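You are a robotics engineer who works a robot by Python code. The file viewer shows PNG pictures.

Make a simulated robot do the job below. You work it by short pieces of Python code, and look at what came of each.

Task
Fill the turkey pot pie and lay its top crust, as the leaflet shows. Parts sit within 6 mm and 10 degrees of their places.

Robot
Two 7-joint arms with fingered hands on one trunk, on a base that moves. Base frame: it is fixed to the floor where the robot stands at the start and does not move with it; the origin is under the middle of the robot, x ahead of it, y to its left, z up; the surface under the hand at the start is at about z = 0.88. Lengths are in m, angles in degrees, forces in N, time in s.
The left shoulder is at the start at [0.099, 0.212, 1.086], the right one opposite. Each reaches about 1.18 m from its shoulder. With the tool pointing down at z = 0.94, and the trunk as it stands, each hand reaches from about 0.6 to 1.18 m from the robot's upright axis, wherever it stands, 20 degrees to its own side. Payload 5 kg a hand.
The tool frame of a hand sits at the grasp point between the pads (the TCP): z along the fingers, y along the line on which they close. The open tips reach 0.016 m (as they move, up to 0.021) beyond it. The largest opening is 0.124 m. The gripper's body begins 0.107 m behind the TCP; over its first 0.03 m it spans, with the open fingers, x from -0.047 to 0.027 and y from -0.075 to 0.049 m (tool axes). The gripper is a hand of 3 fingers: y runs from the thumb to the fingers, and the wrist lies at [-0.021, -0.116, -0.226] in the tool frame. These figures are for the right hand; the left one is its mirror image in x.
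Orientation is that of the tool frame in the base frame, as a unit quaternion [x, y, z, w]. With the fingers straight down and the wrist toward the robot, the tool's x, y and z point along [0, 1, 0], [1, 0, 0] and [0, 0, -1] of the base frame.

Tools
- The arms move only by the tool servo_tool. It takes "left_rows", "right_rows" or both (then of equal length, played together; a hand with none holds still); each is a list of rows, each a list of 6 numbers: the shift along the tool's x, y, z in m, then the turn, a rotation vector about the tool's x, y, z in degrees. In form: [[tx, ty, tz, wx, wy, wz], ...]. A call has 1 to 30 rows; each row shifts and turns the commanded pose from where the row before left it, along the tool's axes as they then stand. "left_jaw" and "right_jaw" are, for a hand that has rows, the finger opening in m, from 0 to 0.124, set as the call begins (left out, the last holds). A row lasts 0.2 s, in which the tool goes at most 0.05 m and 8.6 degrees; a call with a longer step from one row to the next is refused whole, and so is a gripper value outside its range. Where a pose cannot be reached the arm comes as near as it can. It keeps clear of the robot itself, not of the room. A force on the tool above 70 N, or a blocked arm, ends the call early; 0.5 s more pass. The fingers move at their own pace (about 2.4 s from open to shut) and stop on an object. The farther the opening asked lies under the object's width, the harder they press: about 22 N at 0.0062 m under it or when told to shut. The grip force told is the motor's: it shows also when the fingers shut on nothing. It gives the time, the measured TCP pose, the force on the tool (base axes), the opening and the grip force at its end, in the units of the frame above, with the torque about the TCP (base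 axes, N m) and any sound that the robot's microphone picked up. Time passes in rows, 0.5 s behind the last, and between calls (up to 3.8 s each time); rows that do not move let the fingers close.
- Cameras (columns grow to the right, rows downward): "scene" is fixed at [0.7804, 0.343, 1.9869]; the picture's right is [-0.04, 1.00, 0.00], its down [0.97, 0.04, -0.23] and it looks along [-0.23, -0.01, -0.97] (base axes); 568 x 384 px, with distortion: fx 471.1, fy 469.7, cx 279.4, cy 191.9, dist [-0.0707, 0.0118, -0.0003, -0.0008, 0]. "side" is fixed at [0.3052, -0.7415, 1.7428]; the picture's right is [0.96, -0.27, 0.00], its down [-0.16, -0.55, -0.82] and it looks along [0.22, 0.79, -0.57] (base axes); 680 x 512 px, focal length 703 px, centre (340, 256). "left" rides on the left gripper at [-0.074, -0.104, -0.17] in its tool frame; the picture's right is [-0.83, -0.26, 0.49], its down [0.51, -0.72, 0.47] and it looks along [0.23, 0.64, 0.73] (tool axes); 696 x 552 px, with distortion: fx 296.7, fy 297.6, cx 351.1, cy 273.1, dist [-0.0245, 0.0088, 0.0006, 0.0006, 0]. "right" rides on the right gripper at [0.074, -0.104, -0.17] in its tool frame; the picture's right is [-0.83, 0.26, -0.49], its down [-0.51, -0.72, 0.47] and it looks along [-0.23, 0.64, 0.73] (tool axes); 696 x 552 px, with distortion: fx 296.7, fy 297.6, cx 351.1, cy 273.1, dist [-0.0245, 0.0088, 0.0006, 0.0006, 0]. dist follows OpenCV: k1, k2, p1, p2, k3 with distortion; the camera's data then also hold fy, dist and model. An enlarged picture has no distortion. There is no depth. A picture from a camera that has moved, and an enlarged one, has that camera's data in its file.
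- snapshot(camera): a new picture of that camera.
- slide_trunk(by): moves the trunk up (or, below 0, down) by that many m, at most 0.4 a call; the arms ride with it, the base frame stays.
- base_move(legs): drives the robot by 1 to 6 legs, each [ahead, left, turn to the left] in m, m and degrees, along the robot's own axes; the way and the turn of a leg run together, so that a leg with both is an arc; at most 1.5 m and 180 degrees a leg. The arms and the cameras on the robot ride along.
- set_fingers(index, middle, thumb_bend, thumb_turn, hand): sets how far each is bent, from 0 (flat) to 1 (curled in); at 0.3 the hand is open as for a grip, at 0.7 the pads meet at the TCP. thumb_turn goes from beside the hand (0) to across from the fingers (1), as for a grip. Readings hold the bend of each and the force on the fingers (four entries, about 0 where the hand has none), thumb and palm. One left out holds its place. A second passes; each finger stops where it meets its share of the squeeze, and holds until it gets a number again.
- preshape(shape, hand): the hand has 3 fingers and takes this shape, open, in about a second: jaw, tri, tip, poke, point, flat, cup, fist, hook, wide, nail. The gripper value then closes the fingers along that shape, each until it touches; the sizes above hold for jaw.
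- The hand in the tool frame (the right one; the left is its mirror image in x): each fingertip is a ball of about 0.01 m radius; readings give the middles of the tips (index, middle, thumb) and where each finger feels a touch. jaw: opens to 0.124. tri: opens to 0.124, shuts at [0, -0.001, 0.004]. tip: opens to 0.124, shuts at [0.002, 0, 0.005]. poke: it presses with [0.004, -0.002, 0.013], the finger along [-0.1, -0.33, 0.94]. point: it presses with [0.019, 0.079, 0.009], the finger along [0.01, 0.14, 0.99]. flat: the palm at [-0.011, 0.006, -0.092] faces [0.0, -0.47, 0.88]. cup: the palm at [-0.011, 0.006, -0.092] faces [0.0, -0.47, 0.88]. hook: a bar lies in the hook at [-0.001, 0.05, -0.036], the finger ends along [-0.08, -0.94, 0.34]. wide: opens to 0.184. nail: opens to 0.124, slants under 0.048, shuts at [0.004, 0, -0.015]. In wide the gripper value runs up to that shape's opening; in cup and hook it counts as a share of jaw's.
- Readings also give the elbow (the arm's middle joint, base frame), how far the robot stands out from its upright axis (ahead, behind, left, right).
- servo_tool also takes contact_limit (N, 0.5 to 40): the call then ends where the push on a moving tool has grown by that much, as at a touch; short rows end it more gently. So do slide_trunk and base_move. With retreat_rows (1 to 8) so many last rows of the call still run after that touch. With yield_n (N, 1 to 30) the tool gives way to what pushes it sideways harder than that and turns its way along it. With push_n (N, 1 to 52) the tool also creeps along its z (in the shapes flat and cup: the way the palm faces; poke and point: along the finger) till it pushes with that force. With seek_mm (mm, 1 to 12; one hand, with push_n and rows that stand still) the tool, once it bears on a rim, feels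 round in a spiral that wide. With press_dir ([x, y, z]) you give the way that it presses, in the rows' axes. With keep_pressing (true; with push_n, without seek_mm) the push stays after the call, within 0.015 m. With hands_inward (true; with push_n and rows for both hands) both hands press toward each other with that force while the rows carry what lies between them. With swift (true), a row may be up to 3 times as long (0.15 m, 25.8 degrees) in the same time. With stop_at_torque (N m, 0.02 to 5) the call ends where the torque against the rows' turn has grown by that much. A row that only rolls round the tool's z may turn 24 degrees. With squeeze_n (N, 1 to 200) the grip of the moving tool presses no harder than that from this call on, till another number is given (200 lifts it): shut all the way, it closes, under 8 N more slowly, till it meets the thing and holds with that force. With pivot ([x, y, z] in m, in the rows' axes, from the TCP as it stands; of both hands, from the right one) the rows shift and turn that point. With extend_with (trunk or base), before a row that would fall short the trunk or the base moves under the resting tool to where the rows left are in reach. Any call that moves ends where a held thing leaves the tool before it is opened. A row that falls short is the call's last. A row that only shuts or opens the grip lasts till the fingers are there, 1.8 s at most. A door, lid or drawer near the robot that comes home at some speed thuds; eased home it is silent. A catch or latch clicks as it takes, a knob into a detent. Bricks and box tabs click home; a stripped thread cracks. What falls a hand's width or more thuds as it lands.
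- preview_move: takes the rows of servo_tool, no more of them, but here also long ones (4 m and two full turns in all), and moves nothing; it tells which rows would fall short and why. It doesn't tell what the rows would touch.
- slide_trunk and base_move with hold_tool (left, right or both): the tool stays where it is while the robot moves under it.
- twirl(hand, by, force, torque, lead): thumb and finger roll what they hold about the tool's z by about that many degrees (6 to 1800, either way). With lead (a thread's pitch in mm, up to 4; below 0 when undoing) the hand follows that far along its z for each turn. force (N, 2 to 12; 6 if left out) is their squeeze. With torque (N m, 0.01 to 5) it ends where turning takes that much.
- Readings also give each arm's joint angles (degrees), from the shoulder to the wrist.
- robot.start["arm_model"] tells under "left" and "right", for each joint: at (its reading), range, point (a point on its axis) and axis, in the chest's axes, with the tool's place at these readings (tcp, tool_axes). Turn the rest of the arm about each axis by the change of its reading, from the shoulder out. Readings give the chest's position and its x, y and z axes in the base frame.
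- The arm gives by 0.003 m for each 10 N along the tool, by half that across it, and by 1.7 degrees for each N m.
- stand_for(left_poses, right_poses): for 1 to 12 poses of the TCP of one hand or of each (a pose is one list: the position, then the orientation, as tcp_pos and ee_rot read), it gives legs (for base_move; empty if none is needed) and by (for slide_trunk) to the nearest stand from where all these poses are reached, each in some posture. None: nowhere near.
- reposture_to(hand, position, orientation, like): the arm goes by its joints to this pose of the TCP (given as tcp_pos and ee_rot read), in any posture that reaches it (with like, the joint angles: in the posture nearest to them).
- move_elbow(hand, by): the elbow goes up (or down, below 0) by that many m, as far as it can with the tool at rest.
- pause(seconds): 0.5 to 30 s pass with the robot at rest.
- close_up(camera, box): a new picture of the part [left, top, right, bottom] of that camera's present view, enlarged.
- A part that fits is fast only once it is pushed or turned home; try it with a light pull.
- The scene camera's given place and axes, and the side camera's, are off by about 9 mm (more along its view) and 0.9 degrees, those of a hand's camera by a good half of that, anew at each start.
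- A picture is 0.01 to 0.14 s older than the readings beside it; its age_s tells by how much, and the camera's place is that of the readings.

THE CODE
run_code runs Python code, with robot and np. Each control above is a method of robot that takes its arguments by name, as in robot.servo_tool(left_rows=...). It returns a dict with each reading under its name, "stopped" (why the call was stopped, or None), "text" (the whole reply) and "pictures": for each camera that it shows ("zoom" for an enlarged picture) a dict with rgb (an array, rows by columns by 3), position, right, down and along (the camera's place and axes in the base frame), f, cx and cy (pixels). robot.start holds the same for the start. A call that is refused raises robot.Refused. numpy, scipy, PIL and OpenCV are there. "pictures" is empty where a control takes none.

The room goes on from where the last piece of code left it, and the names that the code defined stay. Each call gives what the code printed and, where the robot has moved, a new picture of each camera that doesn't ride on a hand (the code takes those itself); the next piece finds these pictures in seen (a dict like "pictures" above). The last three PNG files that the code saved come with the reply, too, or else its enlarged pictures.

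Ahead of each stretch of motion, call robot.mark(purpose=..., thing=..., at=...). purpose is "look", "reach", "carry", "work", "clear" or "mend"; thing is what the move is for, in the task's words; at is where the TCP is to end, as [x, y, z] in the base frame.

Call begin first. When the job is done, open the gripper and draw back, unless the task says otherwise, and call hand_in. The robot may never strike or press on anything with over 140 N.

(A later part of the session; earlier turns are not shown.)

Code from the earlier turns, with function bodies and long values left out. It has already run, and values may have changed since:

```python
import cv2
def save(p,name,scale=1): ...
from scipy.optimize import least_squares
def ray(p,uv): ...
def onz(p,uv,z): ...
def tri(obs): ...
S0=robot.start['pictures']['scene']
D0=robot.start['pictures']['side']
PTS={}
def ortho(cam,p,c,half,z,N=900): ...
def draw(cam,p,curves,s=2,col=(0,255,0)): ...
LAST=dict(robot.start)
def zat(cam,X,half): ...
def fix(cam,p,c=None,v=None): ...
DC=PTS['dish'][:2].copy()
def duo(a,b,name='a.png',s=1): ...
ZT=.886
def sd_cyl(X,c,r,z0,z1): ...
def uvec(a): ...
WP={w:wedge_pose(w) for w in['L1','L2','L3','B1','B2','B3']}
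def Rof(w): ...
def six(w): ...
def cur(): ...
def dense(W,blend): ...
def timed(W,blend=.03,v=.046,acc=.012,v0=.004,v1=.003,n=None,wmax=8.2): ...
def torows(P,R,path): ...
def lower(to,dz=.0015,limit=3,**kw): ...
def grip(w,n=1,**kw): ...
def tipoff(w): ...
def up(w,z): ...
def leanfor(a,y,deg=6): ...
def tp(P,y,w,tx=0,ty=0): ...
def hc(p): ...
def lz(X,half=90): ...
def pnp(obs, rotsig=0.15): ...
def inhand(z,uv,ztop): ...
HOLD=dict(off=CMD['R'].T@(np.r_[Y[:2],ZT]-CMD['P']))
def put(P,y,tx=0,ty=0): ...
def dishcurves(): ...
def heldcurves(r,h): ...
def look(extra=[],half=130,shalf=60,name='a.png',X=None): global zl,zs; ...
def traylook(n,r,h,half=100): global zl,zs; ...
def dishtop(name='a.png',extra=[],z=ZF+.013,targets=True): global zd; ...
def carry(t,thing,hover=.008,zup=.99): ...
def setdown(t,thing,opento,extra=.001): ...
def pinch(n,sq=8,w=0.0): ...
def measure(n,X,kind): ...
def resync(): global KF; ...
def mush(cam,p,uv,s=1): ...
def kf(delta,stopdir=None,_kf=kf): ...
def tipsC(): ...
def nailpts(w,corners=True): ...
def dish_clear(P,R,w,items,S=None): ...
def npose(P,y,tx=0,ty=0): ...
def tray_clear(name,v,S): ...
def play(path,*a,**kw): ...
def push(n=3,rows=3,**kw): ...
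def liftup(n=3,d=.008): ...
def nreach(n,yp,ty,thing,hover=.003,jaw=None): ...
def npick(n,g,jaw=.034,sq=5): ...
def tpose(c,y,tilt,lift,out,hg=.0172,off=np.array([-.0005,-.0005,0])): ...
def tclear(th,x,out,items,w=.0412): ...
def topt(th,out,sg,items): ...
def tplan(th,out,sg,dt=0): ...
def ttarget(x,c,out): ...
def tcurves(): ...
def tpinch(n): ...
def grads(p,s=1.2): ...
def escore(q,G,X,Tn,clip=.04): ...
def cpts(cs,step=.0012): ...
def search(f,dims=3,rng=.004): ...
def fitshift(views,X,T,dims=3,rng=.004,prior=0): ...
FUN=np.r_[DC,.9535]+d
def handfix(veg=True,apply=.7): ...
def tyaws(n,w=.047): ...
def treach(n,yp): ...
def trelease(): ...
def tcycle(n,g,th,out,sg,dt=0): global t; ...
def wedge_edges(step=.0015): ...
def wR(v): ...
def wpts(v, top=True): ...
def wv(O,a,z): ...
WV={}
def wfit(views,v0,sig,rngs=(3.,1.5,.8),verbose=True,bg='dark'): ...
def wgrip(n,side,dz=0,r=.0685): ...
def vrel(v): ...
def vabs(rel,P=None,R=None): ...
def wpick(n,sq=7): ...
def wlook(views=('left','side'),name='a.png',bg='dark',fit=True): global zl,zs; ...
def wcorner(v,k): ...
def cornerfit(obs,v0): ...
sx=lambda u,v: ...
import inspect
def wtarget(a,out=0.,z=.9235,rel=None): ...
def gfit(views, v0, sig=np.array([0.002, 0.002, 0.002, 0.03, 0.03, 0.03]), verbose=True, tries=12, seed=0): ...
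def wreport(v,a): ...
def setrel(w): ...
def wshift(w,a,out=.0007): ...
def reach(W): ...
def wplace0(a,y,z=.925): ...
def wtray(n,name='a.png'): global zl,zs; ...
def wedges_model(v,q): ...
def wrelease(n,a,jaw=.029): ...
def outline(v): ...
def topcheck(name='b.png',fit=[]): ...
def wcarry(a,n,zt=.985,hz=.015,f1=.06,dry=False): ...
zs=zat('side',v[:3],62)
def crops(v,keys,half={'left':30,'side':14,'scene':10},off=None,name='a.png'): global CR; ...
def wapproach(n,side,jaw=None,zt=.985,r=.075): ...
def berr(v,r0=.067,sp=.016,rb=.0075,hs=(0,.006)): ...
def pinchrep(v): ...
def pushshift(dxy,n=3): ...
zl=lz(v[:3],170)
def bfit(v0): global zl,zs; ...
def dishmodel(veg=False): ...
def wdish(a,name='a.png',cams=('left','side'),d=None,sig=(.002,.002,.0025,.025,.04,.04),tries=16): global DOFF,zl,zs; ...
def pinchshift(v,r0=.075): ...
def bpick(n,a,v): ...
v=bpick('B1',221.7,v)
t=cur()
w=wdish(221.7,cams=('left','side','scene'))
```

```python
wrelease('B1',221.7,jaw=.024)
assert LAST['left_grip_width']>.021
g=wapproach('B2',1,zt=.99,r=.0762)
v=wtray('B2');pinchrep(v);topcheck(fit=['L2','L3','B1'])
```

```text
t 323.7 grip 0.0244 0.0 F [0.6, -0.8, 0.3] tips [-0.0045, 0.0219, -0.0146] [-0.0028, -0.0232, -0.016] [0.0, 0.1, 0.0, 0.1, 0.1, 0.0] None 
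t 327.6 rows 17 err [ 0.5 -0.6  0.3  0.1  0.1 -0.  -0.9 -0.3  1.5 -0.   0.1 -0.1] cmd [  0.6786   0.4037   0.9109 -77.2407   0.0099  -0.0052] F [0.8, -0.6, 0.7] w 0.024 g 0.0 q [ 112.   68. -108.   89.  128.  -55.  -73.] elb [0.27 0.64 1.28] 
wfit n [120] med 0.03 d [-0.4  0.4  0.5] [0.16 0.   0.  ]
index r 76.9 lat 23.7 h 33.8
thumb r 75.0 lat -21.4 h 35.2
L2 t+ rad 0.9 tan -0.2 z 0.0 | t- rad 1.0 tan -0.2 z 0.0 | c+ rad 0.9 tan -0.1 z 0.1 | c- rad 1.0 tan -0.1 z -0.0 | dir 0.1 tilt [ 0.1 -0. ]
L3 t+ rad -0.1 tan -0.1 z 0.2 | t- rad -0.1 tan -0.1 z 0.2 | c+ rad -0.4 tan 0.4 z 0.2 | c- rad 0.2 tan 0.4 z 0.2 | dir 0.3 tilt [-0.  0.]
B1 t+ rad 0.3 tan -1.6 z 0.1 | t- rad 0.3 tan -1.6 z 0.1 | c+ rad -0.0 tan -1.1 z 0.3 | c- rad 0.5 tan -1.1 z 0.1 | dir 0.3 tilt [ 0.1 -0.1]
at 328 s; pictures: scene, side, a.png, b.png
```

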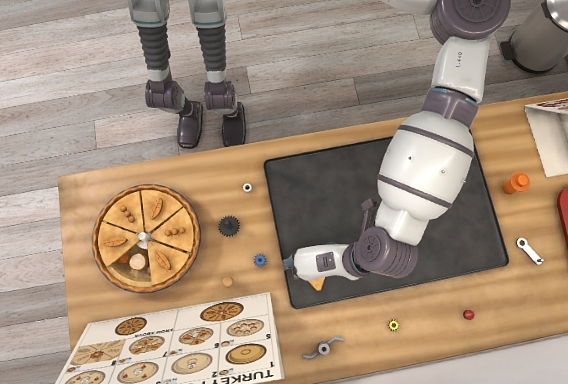

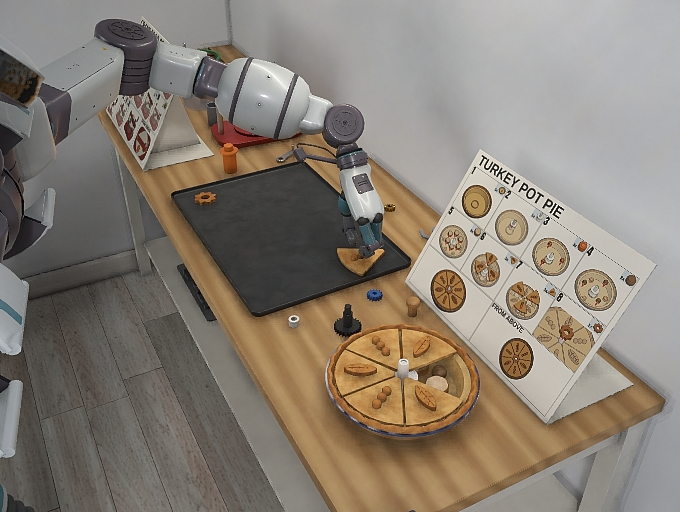

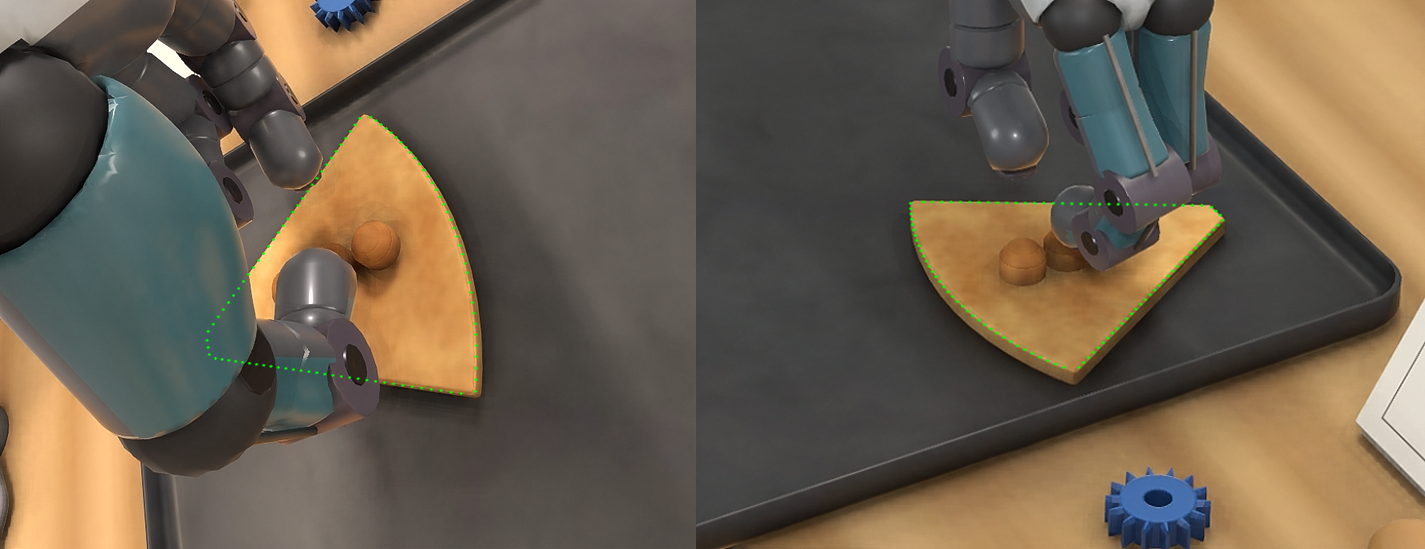

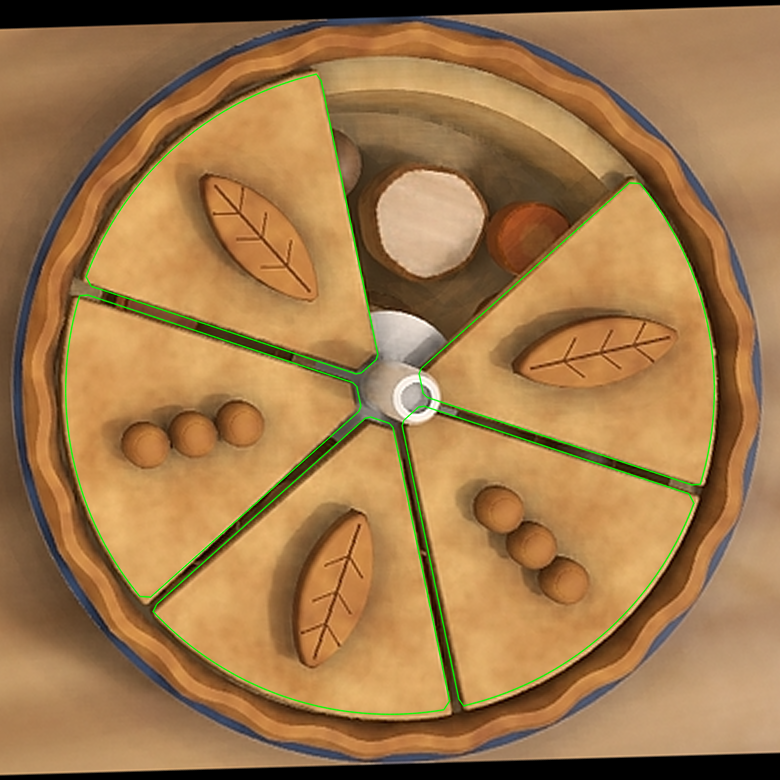

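```python
p=wplace0(-18.3,76);c=cur();t=reach([up(c,.985),up(p,.985),p]);print(t);assert 'every row' in t[0]
t=up(g,g[2]+.004);t[:2]+=(v-WV['B2'])[:2]*.3
r=lower(t,dz=.004,limit=4);assert not r['stopped']
v=wtray('B2');pinchrep(v);assert np.linalg.norm(pinchshift(v))<.003
v=bpick('B2',-18.3,v)
```

```text
['every row is in reach']
t 329.2 rows 6 err [ 0.2 -0.7 -0.2  0.1  0.1 -0.   0.9 -1.4  0.4  0.1  0.1 -0.1] cmd [  0.6786   0.4038   0.8905 -77.245    0.0077  -0.0053] F [-0.5, 1.4, 0.7] w 0.024 g 0.1 q [ 110.   67. -108.   88.  128.  -54.  -74.] elb [0.28 0.64 1.27] 
wfit n [92] med 0.03 d [-0.5  0.1  0.7] [0.22 0.   0.  ]
index r 76.8 lat 23.2 h 13.3
thumb r 74.9 lat -21.9 h 14.7
[-0.00011319  0.00001506]
t 330.1 [0.6791, 0.4033, 0.8857] [0.9, 0.1, 0.1, 0.0, 0.1, 0.0] None
t 332.2 push tcp [0.6802, 0.4036, 0.8876] dz 1.9 w 0.0062 4.8 F [-0.2, -0.2, 3.2] None tips [-0.0065, 0.0109, -0.015] [-0.0029, -0.0164, -0.0161] [4.0, 0.0, 0.0, 0.0, 4.1, 0.0] [[-0.0049, 0.0039, -0.009], None, [-0.0019, -0.0093, -0.0081]]  []
wfit n [89] med 0.04 d [ 0.2 -0.7  0.2] [-3.12  0.    0.  ]
index r 78.5 lat 12.0 h 11.0
thumb r 76.4 lat -15.4 h 12.1
t 333.2 rows 3 err [ 0.5 -0.4 -3.9  0.1 -0.  -0.  -0.8 -2.3 -3.6  0.1  0.  -0.1] cmd [  0.6786   0.4036   0.9098 -77.2549   0.0263  -0.0154] F [0.3, 1.0, 0.3] w 0.0053 g 5.2 q [ 111.   68. -107.   89.  127.  -55.  -73.] elb [0.27 0.64 1.27] 
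  tips [-0.0058, 0.0107, -0.0133] [-0.0033, -0.0157, -0.0161] [4.4, 0.0, 0.0, 0.1, 3.7, 0.0] [[-0.0071, 0.004, -0.0076], None, [-0.0064, -0.009, -0.0067]]
wfit n [39, 88] med 0.11 d [ 0.2 -1.5 -2.3] [0.12 2.83 1.17]
[0.6832 0.4036 0.9065] [-170.24    2.82    1.17]
wfit n [38, 89] med 0.10 d [ 0.  -0.1 -0.1] [-0.05  0.46  0.08]
[0.6833 0.4036 0.9064] [-170.29    3.28    1.25]
at 333 s; pictures: scene, side, a.png
```

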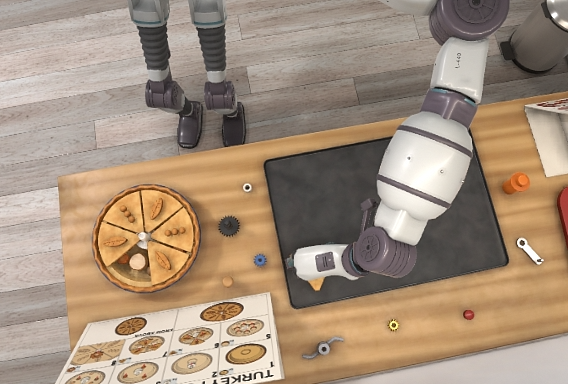

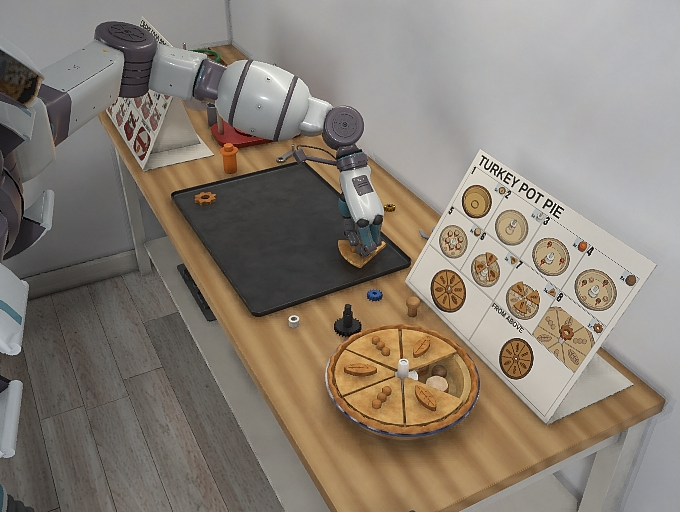

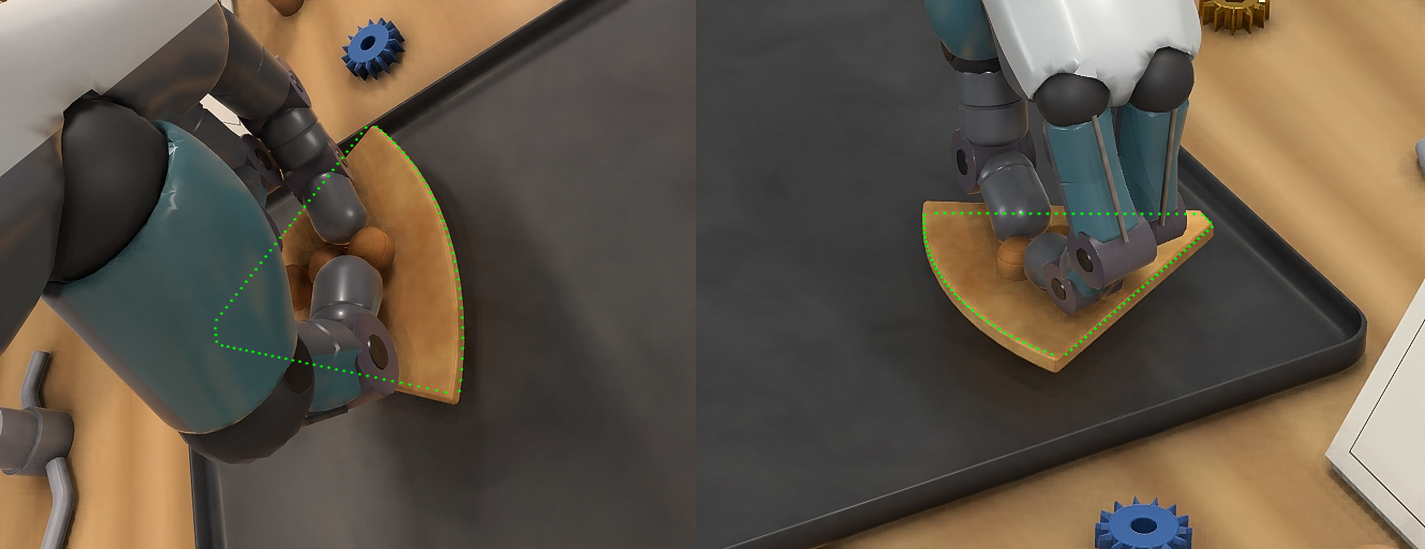

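```python
v0=vabs(HOLD['rel']);v0[2]-=.002
v=gfit([('left',zl,np.array([0,0,.001])),('side',zs,np.zeros(3))],v0,sig=np.array([.002,.002,.002,.025,.04,.04]),tries=20);print(v,np.degrees(v[3:]))
duo(draw('left',zl,[wpts(v)[::2]+[0,0,.001]],1),draw('side',zs,[wpts(v)[::2]],1))
v[2]+=.001;HOLD['rel']=vrel(v);print(wtarget(-18.3));wcarry(-18.3,'B2',hz=.018,dry=True)
```

```text
gfit score 421 d [-0.5 -0.5  0.4] [-1.02  0.    0.95]
[ 0.68257255  0.40462157  0.90719497 -2.99116478 -0.00004833  0.0165277 ] [-171.38111755   -0.00276908    0.94696764]
[ 0.7025311   0.00114951  0.92512927 75.8260477   0.09163157 -0.96012284]
24 ['every row is in reach']
at 333 s; pictures: scene, side, a.png
```

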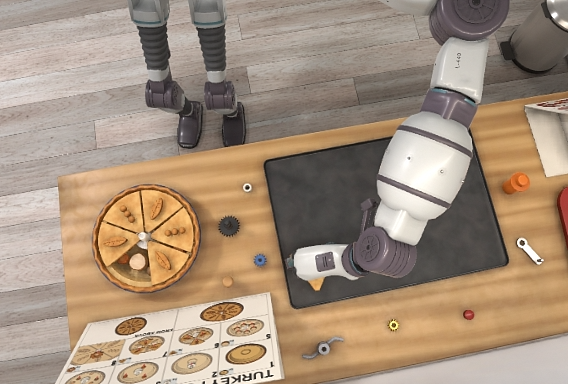

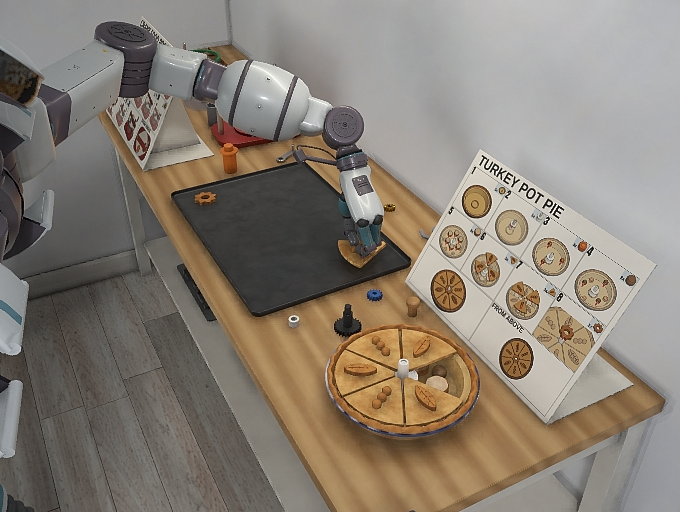

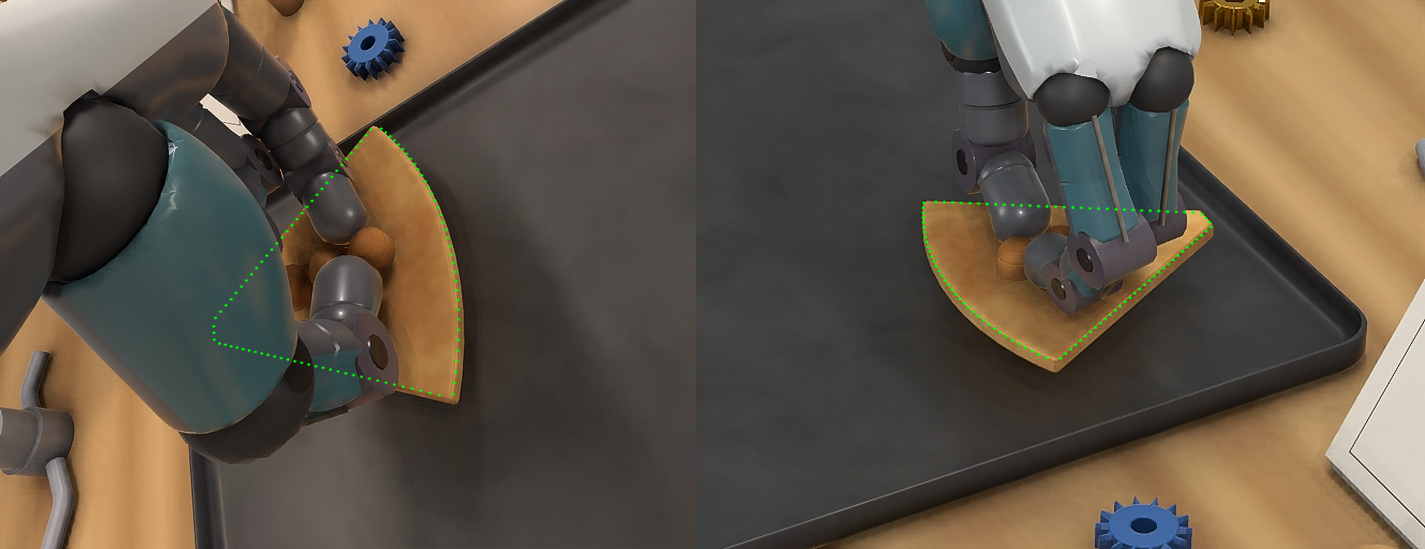

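```python
qs,qd=fix('scene',S0),fix('side',D0)
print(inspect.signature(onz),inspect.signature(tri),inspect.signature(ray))
A=onz(qd,(407,284),.88);B=onz(qd,(548,423),.88);print(A,B,onz(qs,(271,293),.88),onz(qs,(89,322),.88))
def tri2(a,b):
    d1=np.ravel(ray(qs,a)[-1] if isinstance(ray(qs,a),tuple) else ray(qs,a));d2=np.ravel(ray(qd,b)[-1] if isinstance(ray(qd,b),tuple) else ray(qd,b))
    s=np.linalg.lstsq(np.c_[d1,-d2],qd['position']-qs['position'],rcond=None)[0];return qs['position']+s[0]*d1,qd['position']+s[1]*d2
C=tri2((278,379),(480,149));print(C)
A=np.ravel(A);B=np.ravel(B);nL=np.cross(B-A,C[0]-A);nL/=np.linalg.norm(nL);nL*=-np.sign(nL[0]);print(nL)
h=wtarget(-18.3,out=.004,z=.9415);c=cur();m2=h.copy();m2[:2]+=.01*uvec(-18.3);m2[2]=.987;m1=up(c,.985);m1[3]+=9
path=timed([c,m1,m2,h],.04)
H=np.array([[x,y,z] for x in(-.031,.037) for y in(-.083,.085) for z in(-.16,-.04)]+[[-.095,-.125,-.17],[-.074,-.104,-.15]])
print([int(1000*min(((p[:3]+H@Rof(p).T)-A)@nL)) for p in path])
print([int(1000*min((wpts(vabs(HOLD['rel'],p[:3],Rof(p)))-A)@nL)) for p in path])
```

```text
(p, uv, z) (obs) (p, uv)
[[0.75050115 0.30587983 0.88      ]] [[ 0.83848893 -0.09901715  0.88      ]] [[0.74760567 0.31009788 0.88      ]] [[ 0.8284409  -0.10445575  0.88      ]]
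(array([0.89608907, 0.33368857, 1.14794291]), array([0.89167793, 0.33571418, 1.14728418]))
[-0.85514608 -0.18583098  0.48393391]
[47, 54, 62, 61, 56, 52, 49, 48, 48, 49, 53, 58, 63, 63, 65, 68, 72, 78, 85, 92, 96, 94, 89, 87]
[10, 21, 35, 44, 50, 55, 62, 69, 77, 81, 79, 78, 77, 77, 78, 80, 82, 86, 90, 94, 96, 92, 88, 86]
at 333 s; pictures: none, as the robot has not moved
```

```python
r=wcarry(-18.3,'B2',hz=.018,zt=.988)
w=wdish(-18.3,cams=('left','side','scene'))
```

```text
t 338.6 rows 25 err [ 0.7 -0.3 -1.8  0.1  0.  -0.1 -0.4 -1.  -1.2  0.1 -0.  -0.1] cmd [ 0.7063 -0.0002  0.9426 75.8205  0.0757 -0.9549] F [-0.1, 0.4, 0.1] w 0.0048 g 4.9 q [ 119.   13. -113.   93.   79. -102.  155.] elb [0.53 0.29 1.32] 
hand offset [ 0.25 -2.25 -1.25] 501
gfit score 480 d [-0.8 -0.8 -0.6] [-0.09  1.72  1.  ]
t+ rad 4.5 tan -3.2 z 16.8 | t- rad 4.5 tan -3.2 z 16.5 | c+ rad 4.6 tan -3.4 z 16.8 | c- rad 4.4 tan -3.3 z 13.6 | dir -0.1 tilt [1.7 1. ]
at 339 s; pictures: scene, side, a.png
```

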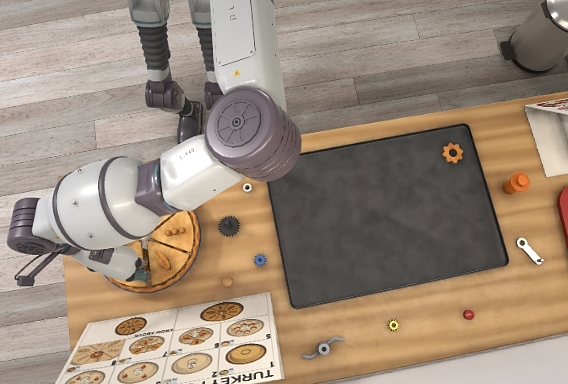

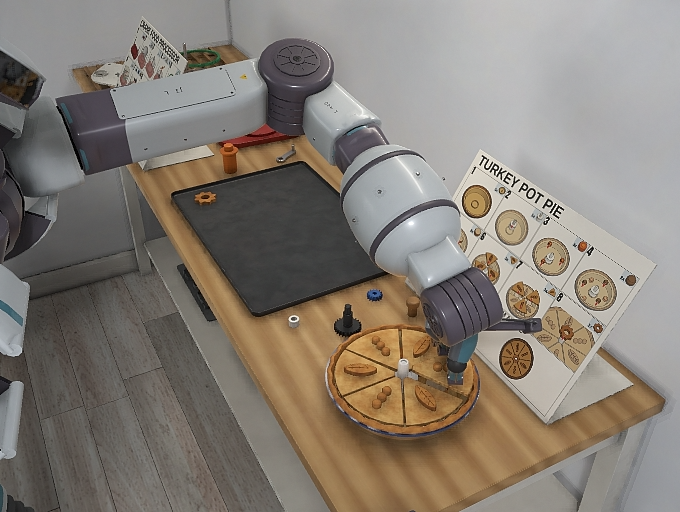

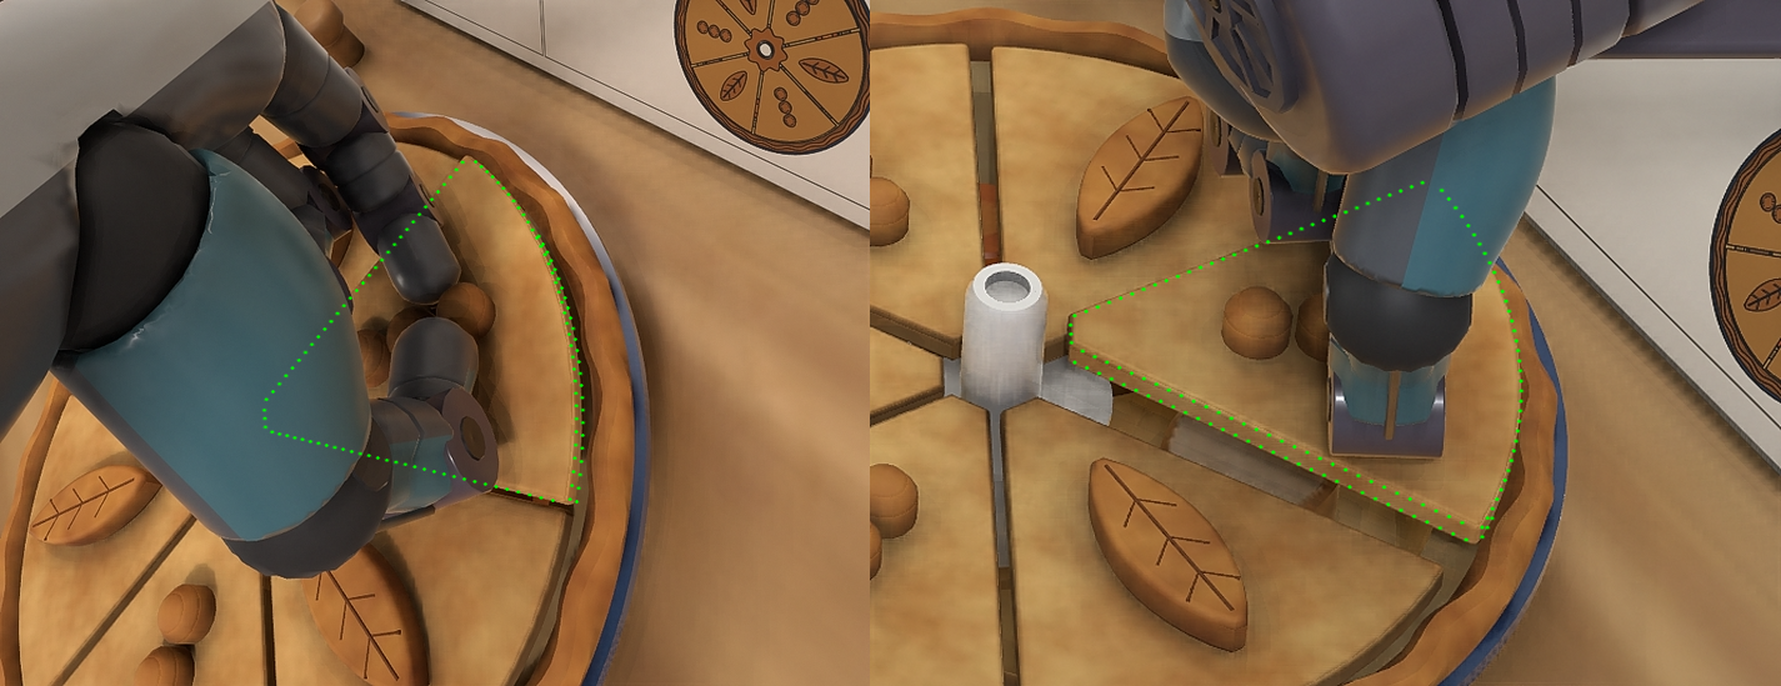

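```python
setrel(w)
t=wtarget(-18.3,out=.0008,z=.9235+.007);t[:2]+=DOFF[:2]*.7;t[2]+=DOFF[2]*.3;print(t,cur())
r=lower(t,dz=.0014,limit=2.5)
w=wdish(-18.3,cams=('left','side','scene'))
```

```text
[ 0.70394112  0.00334205  0.93309336 75.92872908  1.88471903 -1.83384678] [ 0.70632224 -0.00020155  0.94256375 75.820472    0.07573263 -0.9548852 ]
t 340.3 rows 7 err [ 1.2  0.9 -1.1  0.1  0.2 -0.3  1.3  0.1  0.7  0.2  0.  -0.3] cmd [ 0.7041  0.0034  0.933  75.9199  1.8779 -1.8243] F [-0.4, 0.6, -0.7] w 0.0048 g 5.0 q [ 118.   15. -112.   94.   78. -100.  156.] elb [0.53 0.3  1.32] 
hand offset [ 1.25 -0.75  0.25] 505
gfit score 496 d [-0.7  0.1 -0.1] [ 0.12  1.33 -0.36]
t+ rad 1.0 tan 0.8 z 7.2 | t- rad 1.0 tan 0.8 z 7.0 | c+ rad 0.9 tan 1.0 z 8.8 | c- rad 1.1 tan 1.0 z 6.3 | dir 0.1 tilt [ 1.3 -0.3]
at 340 s; pictures: scene, side, a.png
```

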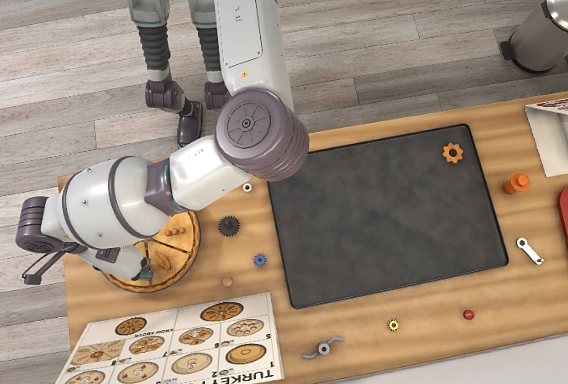

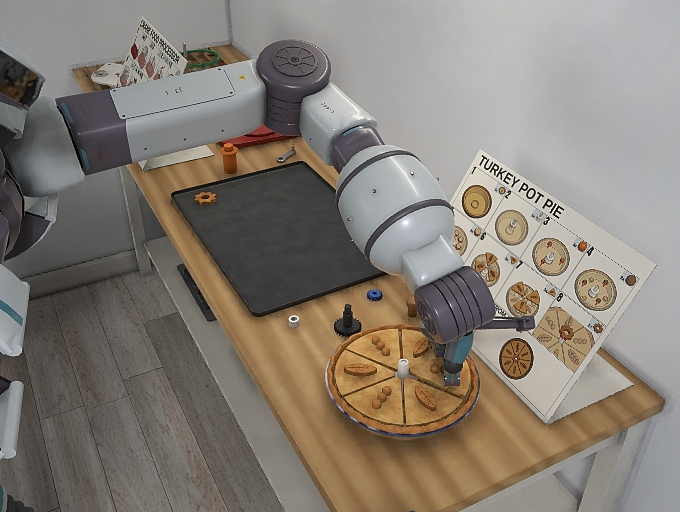

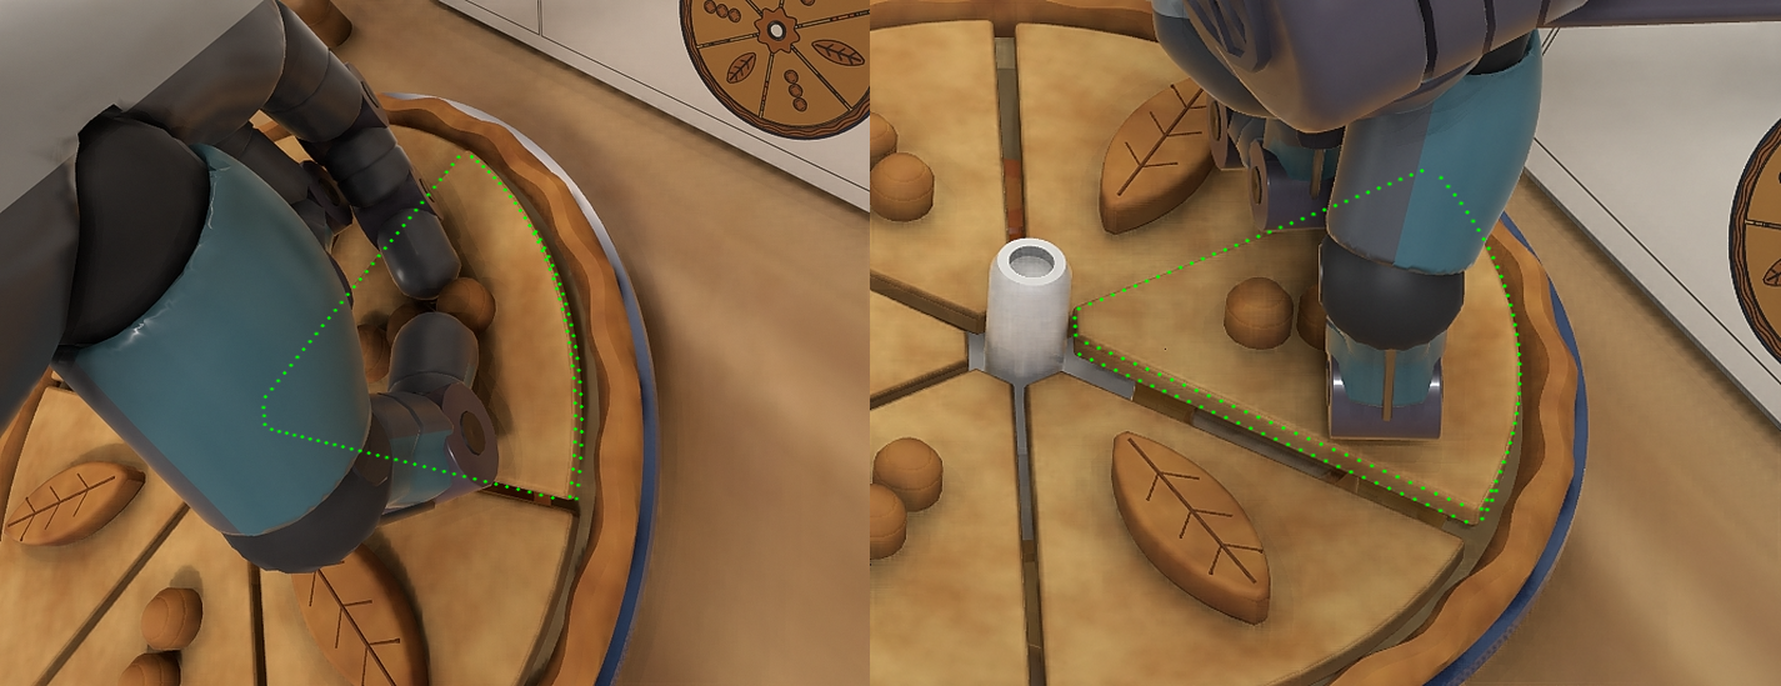

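```python
setrel(w);t=cur();t[:2]+=wshift(w,-18.3,out=.0006)*.7;t[2]-=w[2]-.9235+.002;t[4]+=.6;print(t)
r=lower(t,dz=.0012,limit=2.2)
w=wdish(-18.3,cams=('left','side','scene'))
```

```text
[ 0.70357458  0.00277726  0.92358941 75.9198601   2.47792567 -1.82425885]
t 342.5 rows 8 err [ 1.2 -0.3  0.6  0.3 -0.1 -0.3  0.3  1.   1.4  0.2 -0.2 -0.3] cmd [ 0.7036  0.0028  0.9248 75.9096  2.464  -1.8302] F [0.0, -0.3, -0.3] w 0.0049 g 5.0 q [ 117.   15. -112.   94.   77. -100.  156.] elb [0.53 0.3  1.31] STOP stopped in row 8 (left hand): the force on the tool changed 
hand offset [ 1.75 -1.   -0.  ] 523
gfit score 528 d [-0.2 -0.7  2.3] [-0.83 -1.01 -0.97]
t+ rad 1.3 tan 0.2 z -0.1 | t- rad 1.2 tan 0.2 z -0.1 | c+ rad 1.9 tan -0.8 z 1.6 | c- rad 0.5 tan -0.8 z 2.1 | dir -0.7 tilt [-0.3 -1.4]
at 342 s; pictures: scene, side, a.png
```

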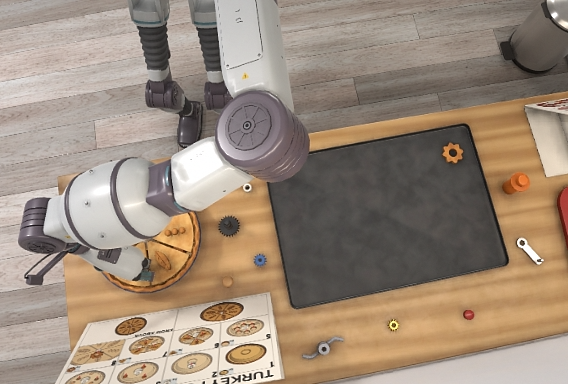

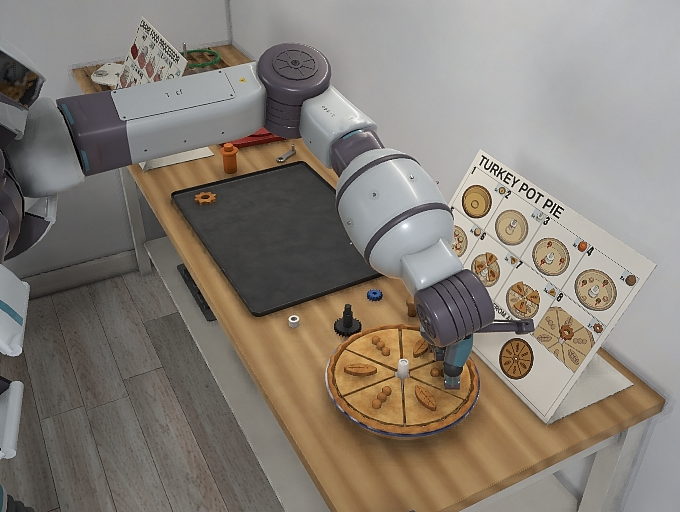

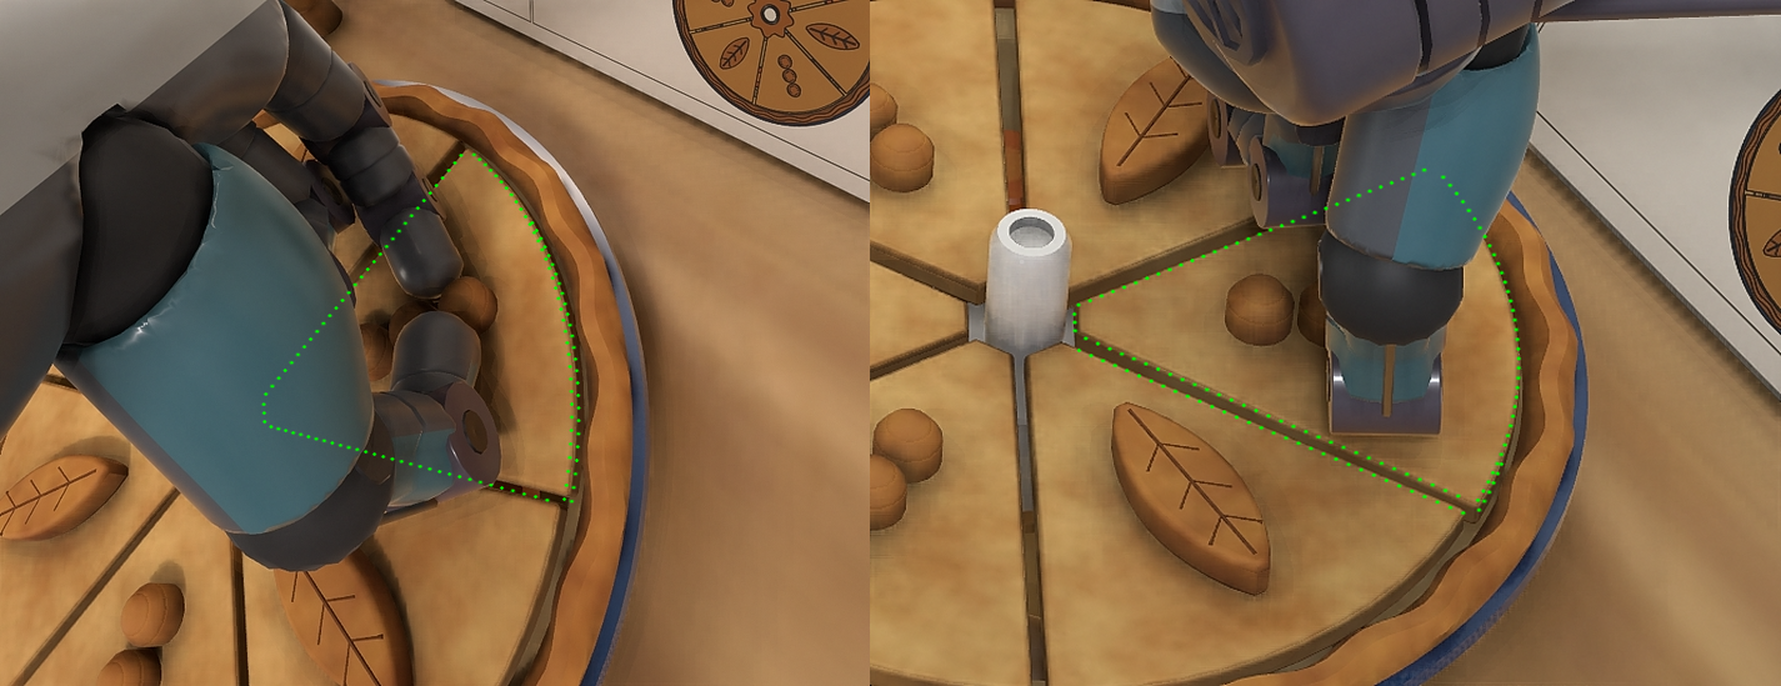

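```python
RC=np.array(PTS['ring'][:2]);zr=zat('scene',np.r_[RC,.89],24)
im=ortho('scene',zr,RC,.035,.894,700)
ch=cv2.GaussianBlur(im.astype(np.float32),(0,0),1.5);mask=(ch[...,0]>170)&(ch[...,0]>ch[...,2]*1.6)
cs,_=cv2.findContours(mask.astype(np.uint8),cv2.RETR_LIST,cv2.CHAIN_APPROX_NONE);cs=sorted(cs,key=len)[::-1][:2]
toXY=lambda c:np.c_[RC[0]+(350-c[:,0,1]-.5)*1e-4,RC[1]+(350-c[:,0,0]-.5)*1e-4]
O=toXY(cs[0])
def rr(p,th): return p[3]+p[4]*np.cos(8*(th-p[2]))+p[5]*np.cos(16*(th-p[2]))
def res(p):
    d=O-p[:2];return (np.linalg.norm(d,axis=1)-rr(p,np.arctan2(d[:,1],d[:,0])))*1000
best=min((least_squares(res,[*RC,np.radians(a),.024,.003,0],loss='soft_l1',f_scale=.2,x_scale=[.001,.001,.05,.001,.001,.001]) for a in(0,15,30)),key=lambda s:s.cost);p=best.x
if p[4]<0: p[2]+=np.pi/8;p[4]*=-1
print(p,np.degrees(p[2])%45,np.std(best.fun));RP=p.copy()
th=np.linspace(0,2*np.pi,240,endpoint=False)
for t_ in th:
    X=p[:2]+rr(p,t_)*np.array([np.cos(t_),np.sin(t_)]);cv2.circle(im,(int(350-(X[1]-RC[1])*1e4),int(350-(X[0]-RC[0])*1e4)),1,(0,255,0),-1)
    X=p[:2]+.01075*np.array([np.cos(t_),np.sin(t_)]);cv2.circle(im,(int(350-(X[1]-RC[1])*1e4),int(350-(X[0]-RC[0])*1e4)),1,(0,255,0),-1)
save(im,'a.png')
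c=cur()
for k in range(-2,2):
    y=np.degrees(p[2])%45+22.5+45*k;g=npose(np.r_[p[:2],ZT+.0135],y);g[2]=.8815
    pl=npose(np.r_[FUN[:2],.97],-55.8)
    print(round(y,1),np.round(g,4),reach([up(c,.99),up(g,.975),g,up(g,.99),up(pl,.99),up(pl,.925)]))
```

```text
[0.40118626 0.74186572 0.22055629 0.02325829 0.00289708 0.00003281] 12.636944366250342 0.08913775603476526
-54.9 [  0.4048   0.743    0.8815 -54.8631   0.       0.    ] ['every row is in reach']
-9.9 [ 0.403   0.7452  0.8815 -9.8631  0.      0.    ] ['every row is in reach']
35.1 [ 0.4001  0.7455  0.8815 35.1369  0.      0.    ] ['every row is in reach']
80.1 [ 0.3978  0.7437  0.8815 80.1369  0.      0.    ] ['every row is in reach']
at 342 s; pictures: scene, side, a.png
```

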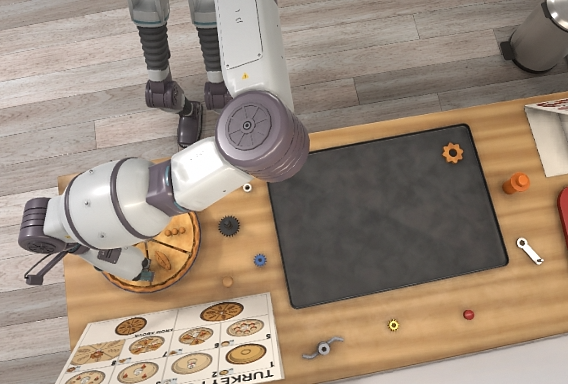

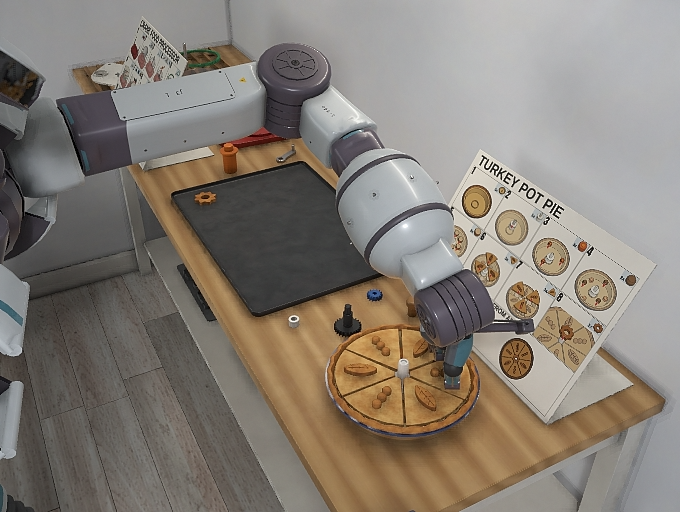

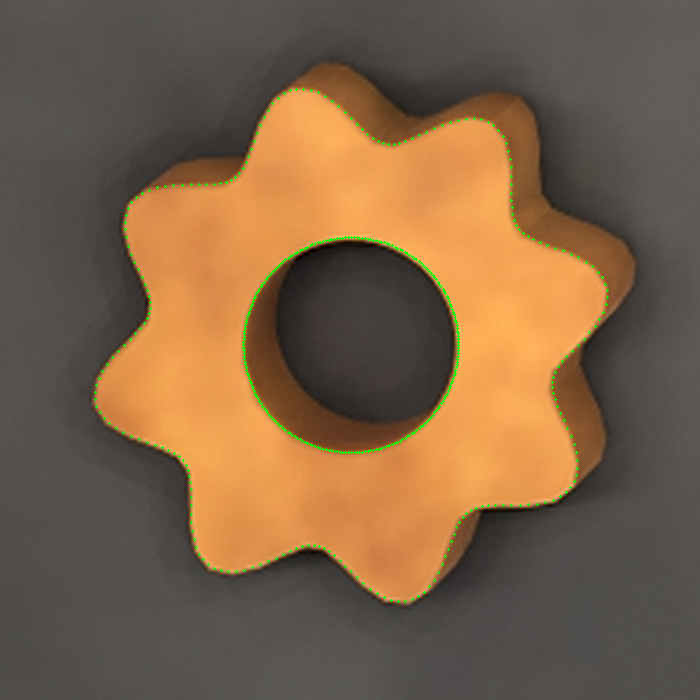

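```python
WP.pop('B2',None)
for y in(-54.9,-9.9,35.1):
    g=npose(np.r_[RP[:2],ZT+.0135],y);g[2]=.8815;print(y,tray_clear('ring',g,nailpts(.049)))
def deco_clear(p,wd):
    S=nailpts(wd);X=p[:3]+S[:,:3]@Rof(p).T;out={}
    for a in(-18.3,101.7,221.7):
        for r_ in(.051,.067,.083):
            c=DC+r_*uvec(a);out['b%d_%d'%(a,r_*1000)]=min(np.min(sd_cyl(X,c,.0075,.9285,.9355)-S[:,3]),np.min(sd_cyl(X,c,.0052,.9285,.9405)-S[:,3]))
    for a in(41.7,161.7,-78.3):
        out['l%d'%a]=min(np.min(sd_cyl(X,DC+(.068+s*.026)*uvec(a),max(.002,.0105*(1-s*s)),.9285,.9375)-S[:,3]) for s in np.linspace(-.95,.95,21))
    out['stem']=min(np.min(sd_cyl(X,FUN[:2],.0092,.92,.9515)-S[:,3]),np.min(sd_cyl(X,FUN[:2],.0076,.92,.9545)-S[:,3]))
    return [(k,round(out[k]*1000,1)) for k in sorted(out,key=out.get)[:3]]
for y in(-55.8,-10.8,34.2,-100.8):
    p=npose(np.r_[FUN[:2],.942],y);p[2]=.8815+.0425+.001;print(y,deco_clear(p,.038),deco_clear(p,.049))
```

```text
-54.9 (np.float64(0.0007247278246287209), 'rim2')
-9.9 (np.float64(0.0028932842868877556), 'rim0')
35.1 (np.float64(0.0026085378845704843), 'rim0')
-55.8 [('b101_51', np.float64(3.5)), ('stem', np.float64(3.8)), ('l-78', np.float64(4.1))] [('stem', np.float64(3.8)), ('l-78', np.float64(4.1)), ('b101_51', np.float64(4.1))]
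-10.8 [('b-18_51', np.float64(-3.9)), ('l161', np.float64(-1.0)), ('stem', np.float64(3.8))] [('b-18_51', np.float64(-5.6)), ('l161', np.float64(-2.3)), ('b-18_67', np.float64(0.1))]
34.2 [('b221_51', np.float64(-2.4)), ('l41', np.float64(-1.9)), ('b221_67', np.float64(1.4))] [('b221_51', np.float64(-3.9)), ('l41', np.float64(-3.1)), ('b221_67', np.float64(-0.2))]
-100.8 [('l-78', np.float64(2.2)), ('stem', np.float64(3.8)), ('b101_51', np.float64(7.1))] [('l-78', np.float64(2.2)), ('stem', np.float64(3.8)), ('b101_51', np.float64(6.6))]
at 342 s; pictures: none, as the robot has not moved
```

```python
wrelease('B2',-18.3,jaw=.024)
assert LAST['left_grip_width']>.021
c=cur();RY=np.degrees(RP[2])%45-22.5
g=npose(np.r_[RP[:2],ZT+.0135],RY);g[2]=.8815
robot.mark(purpose='reach',thing='star ring',at=[*map(float,g[:3])])
m1=up(c,.99);m1[4:]*=.5
P_=timed([c,m1,up(g,.975),up(g,g[2]+.022)],.035);print(len(P_),np.round(P_[:6,2],3))
# opening wide right away would sweep the knuckles over the neighbours: check that first
for k in range(4): print(deco_clear(c if k==0 else P_[k-1],min(.049,.024+.011*k)))
```

```text
t 343.9 grip 0.0242 0.1 F [0.7, -0.9, 0.3] tips [-0.005, 0.0217, -0.0144] [-0.0029, -0.0228, -0.0162] [0.3, 0.1, 0.0, 0.1, 0.1, 0.0] [[-0.0048, 0.0221, -0.0048], None, None] 
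25 [0.934 0.955 0.98  0.989 0.988 0.987]
[('b-18_83', np.float64(5.4)), ('b-18_67', np.float64(6.5)), ('b-18_51', np.float64(12.6))]
[('b-18_83', np.float64(14.2)), ('b-18_67', np.float64(15.3)), ('l41', np.float64(19.5))]
[('b-18_67', np.float64(31.7)), ('b-18_83', np.float64(32.0)), ('l41', np.float64(32.4))]
[('b-18_67', np.float64(50.3)), ('l41', np.float64(51.7)), ('b-18_83', np.float64(51.9))]
at 344 s; pictures: scene, side
```

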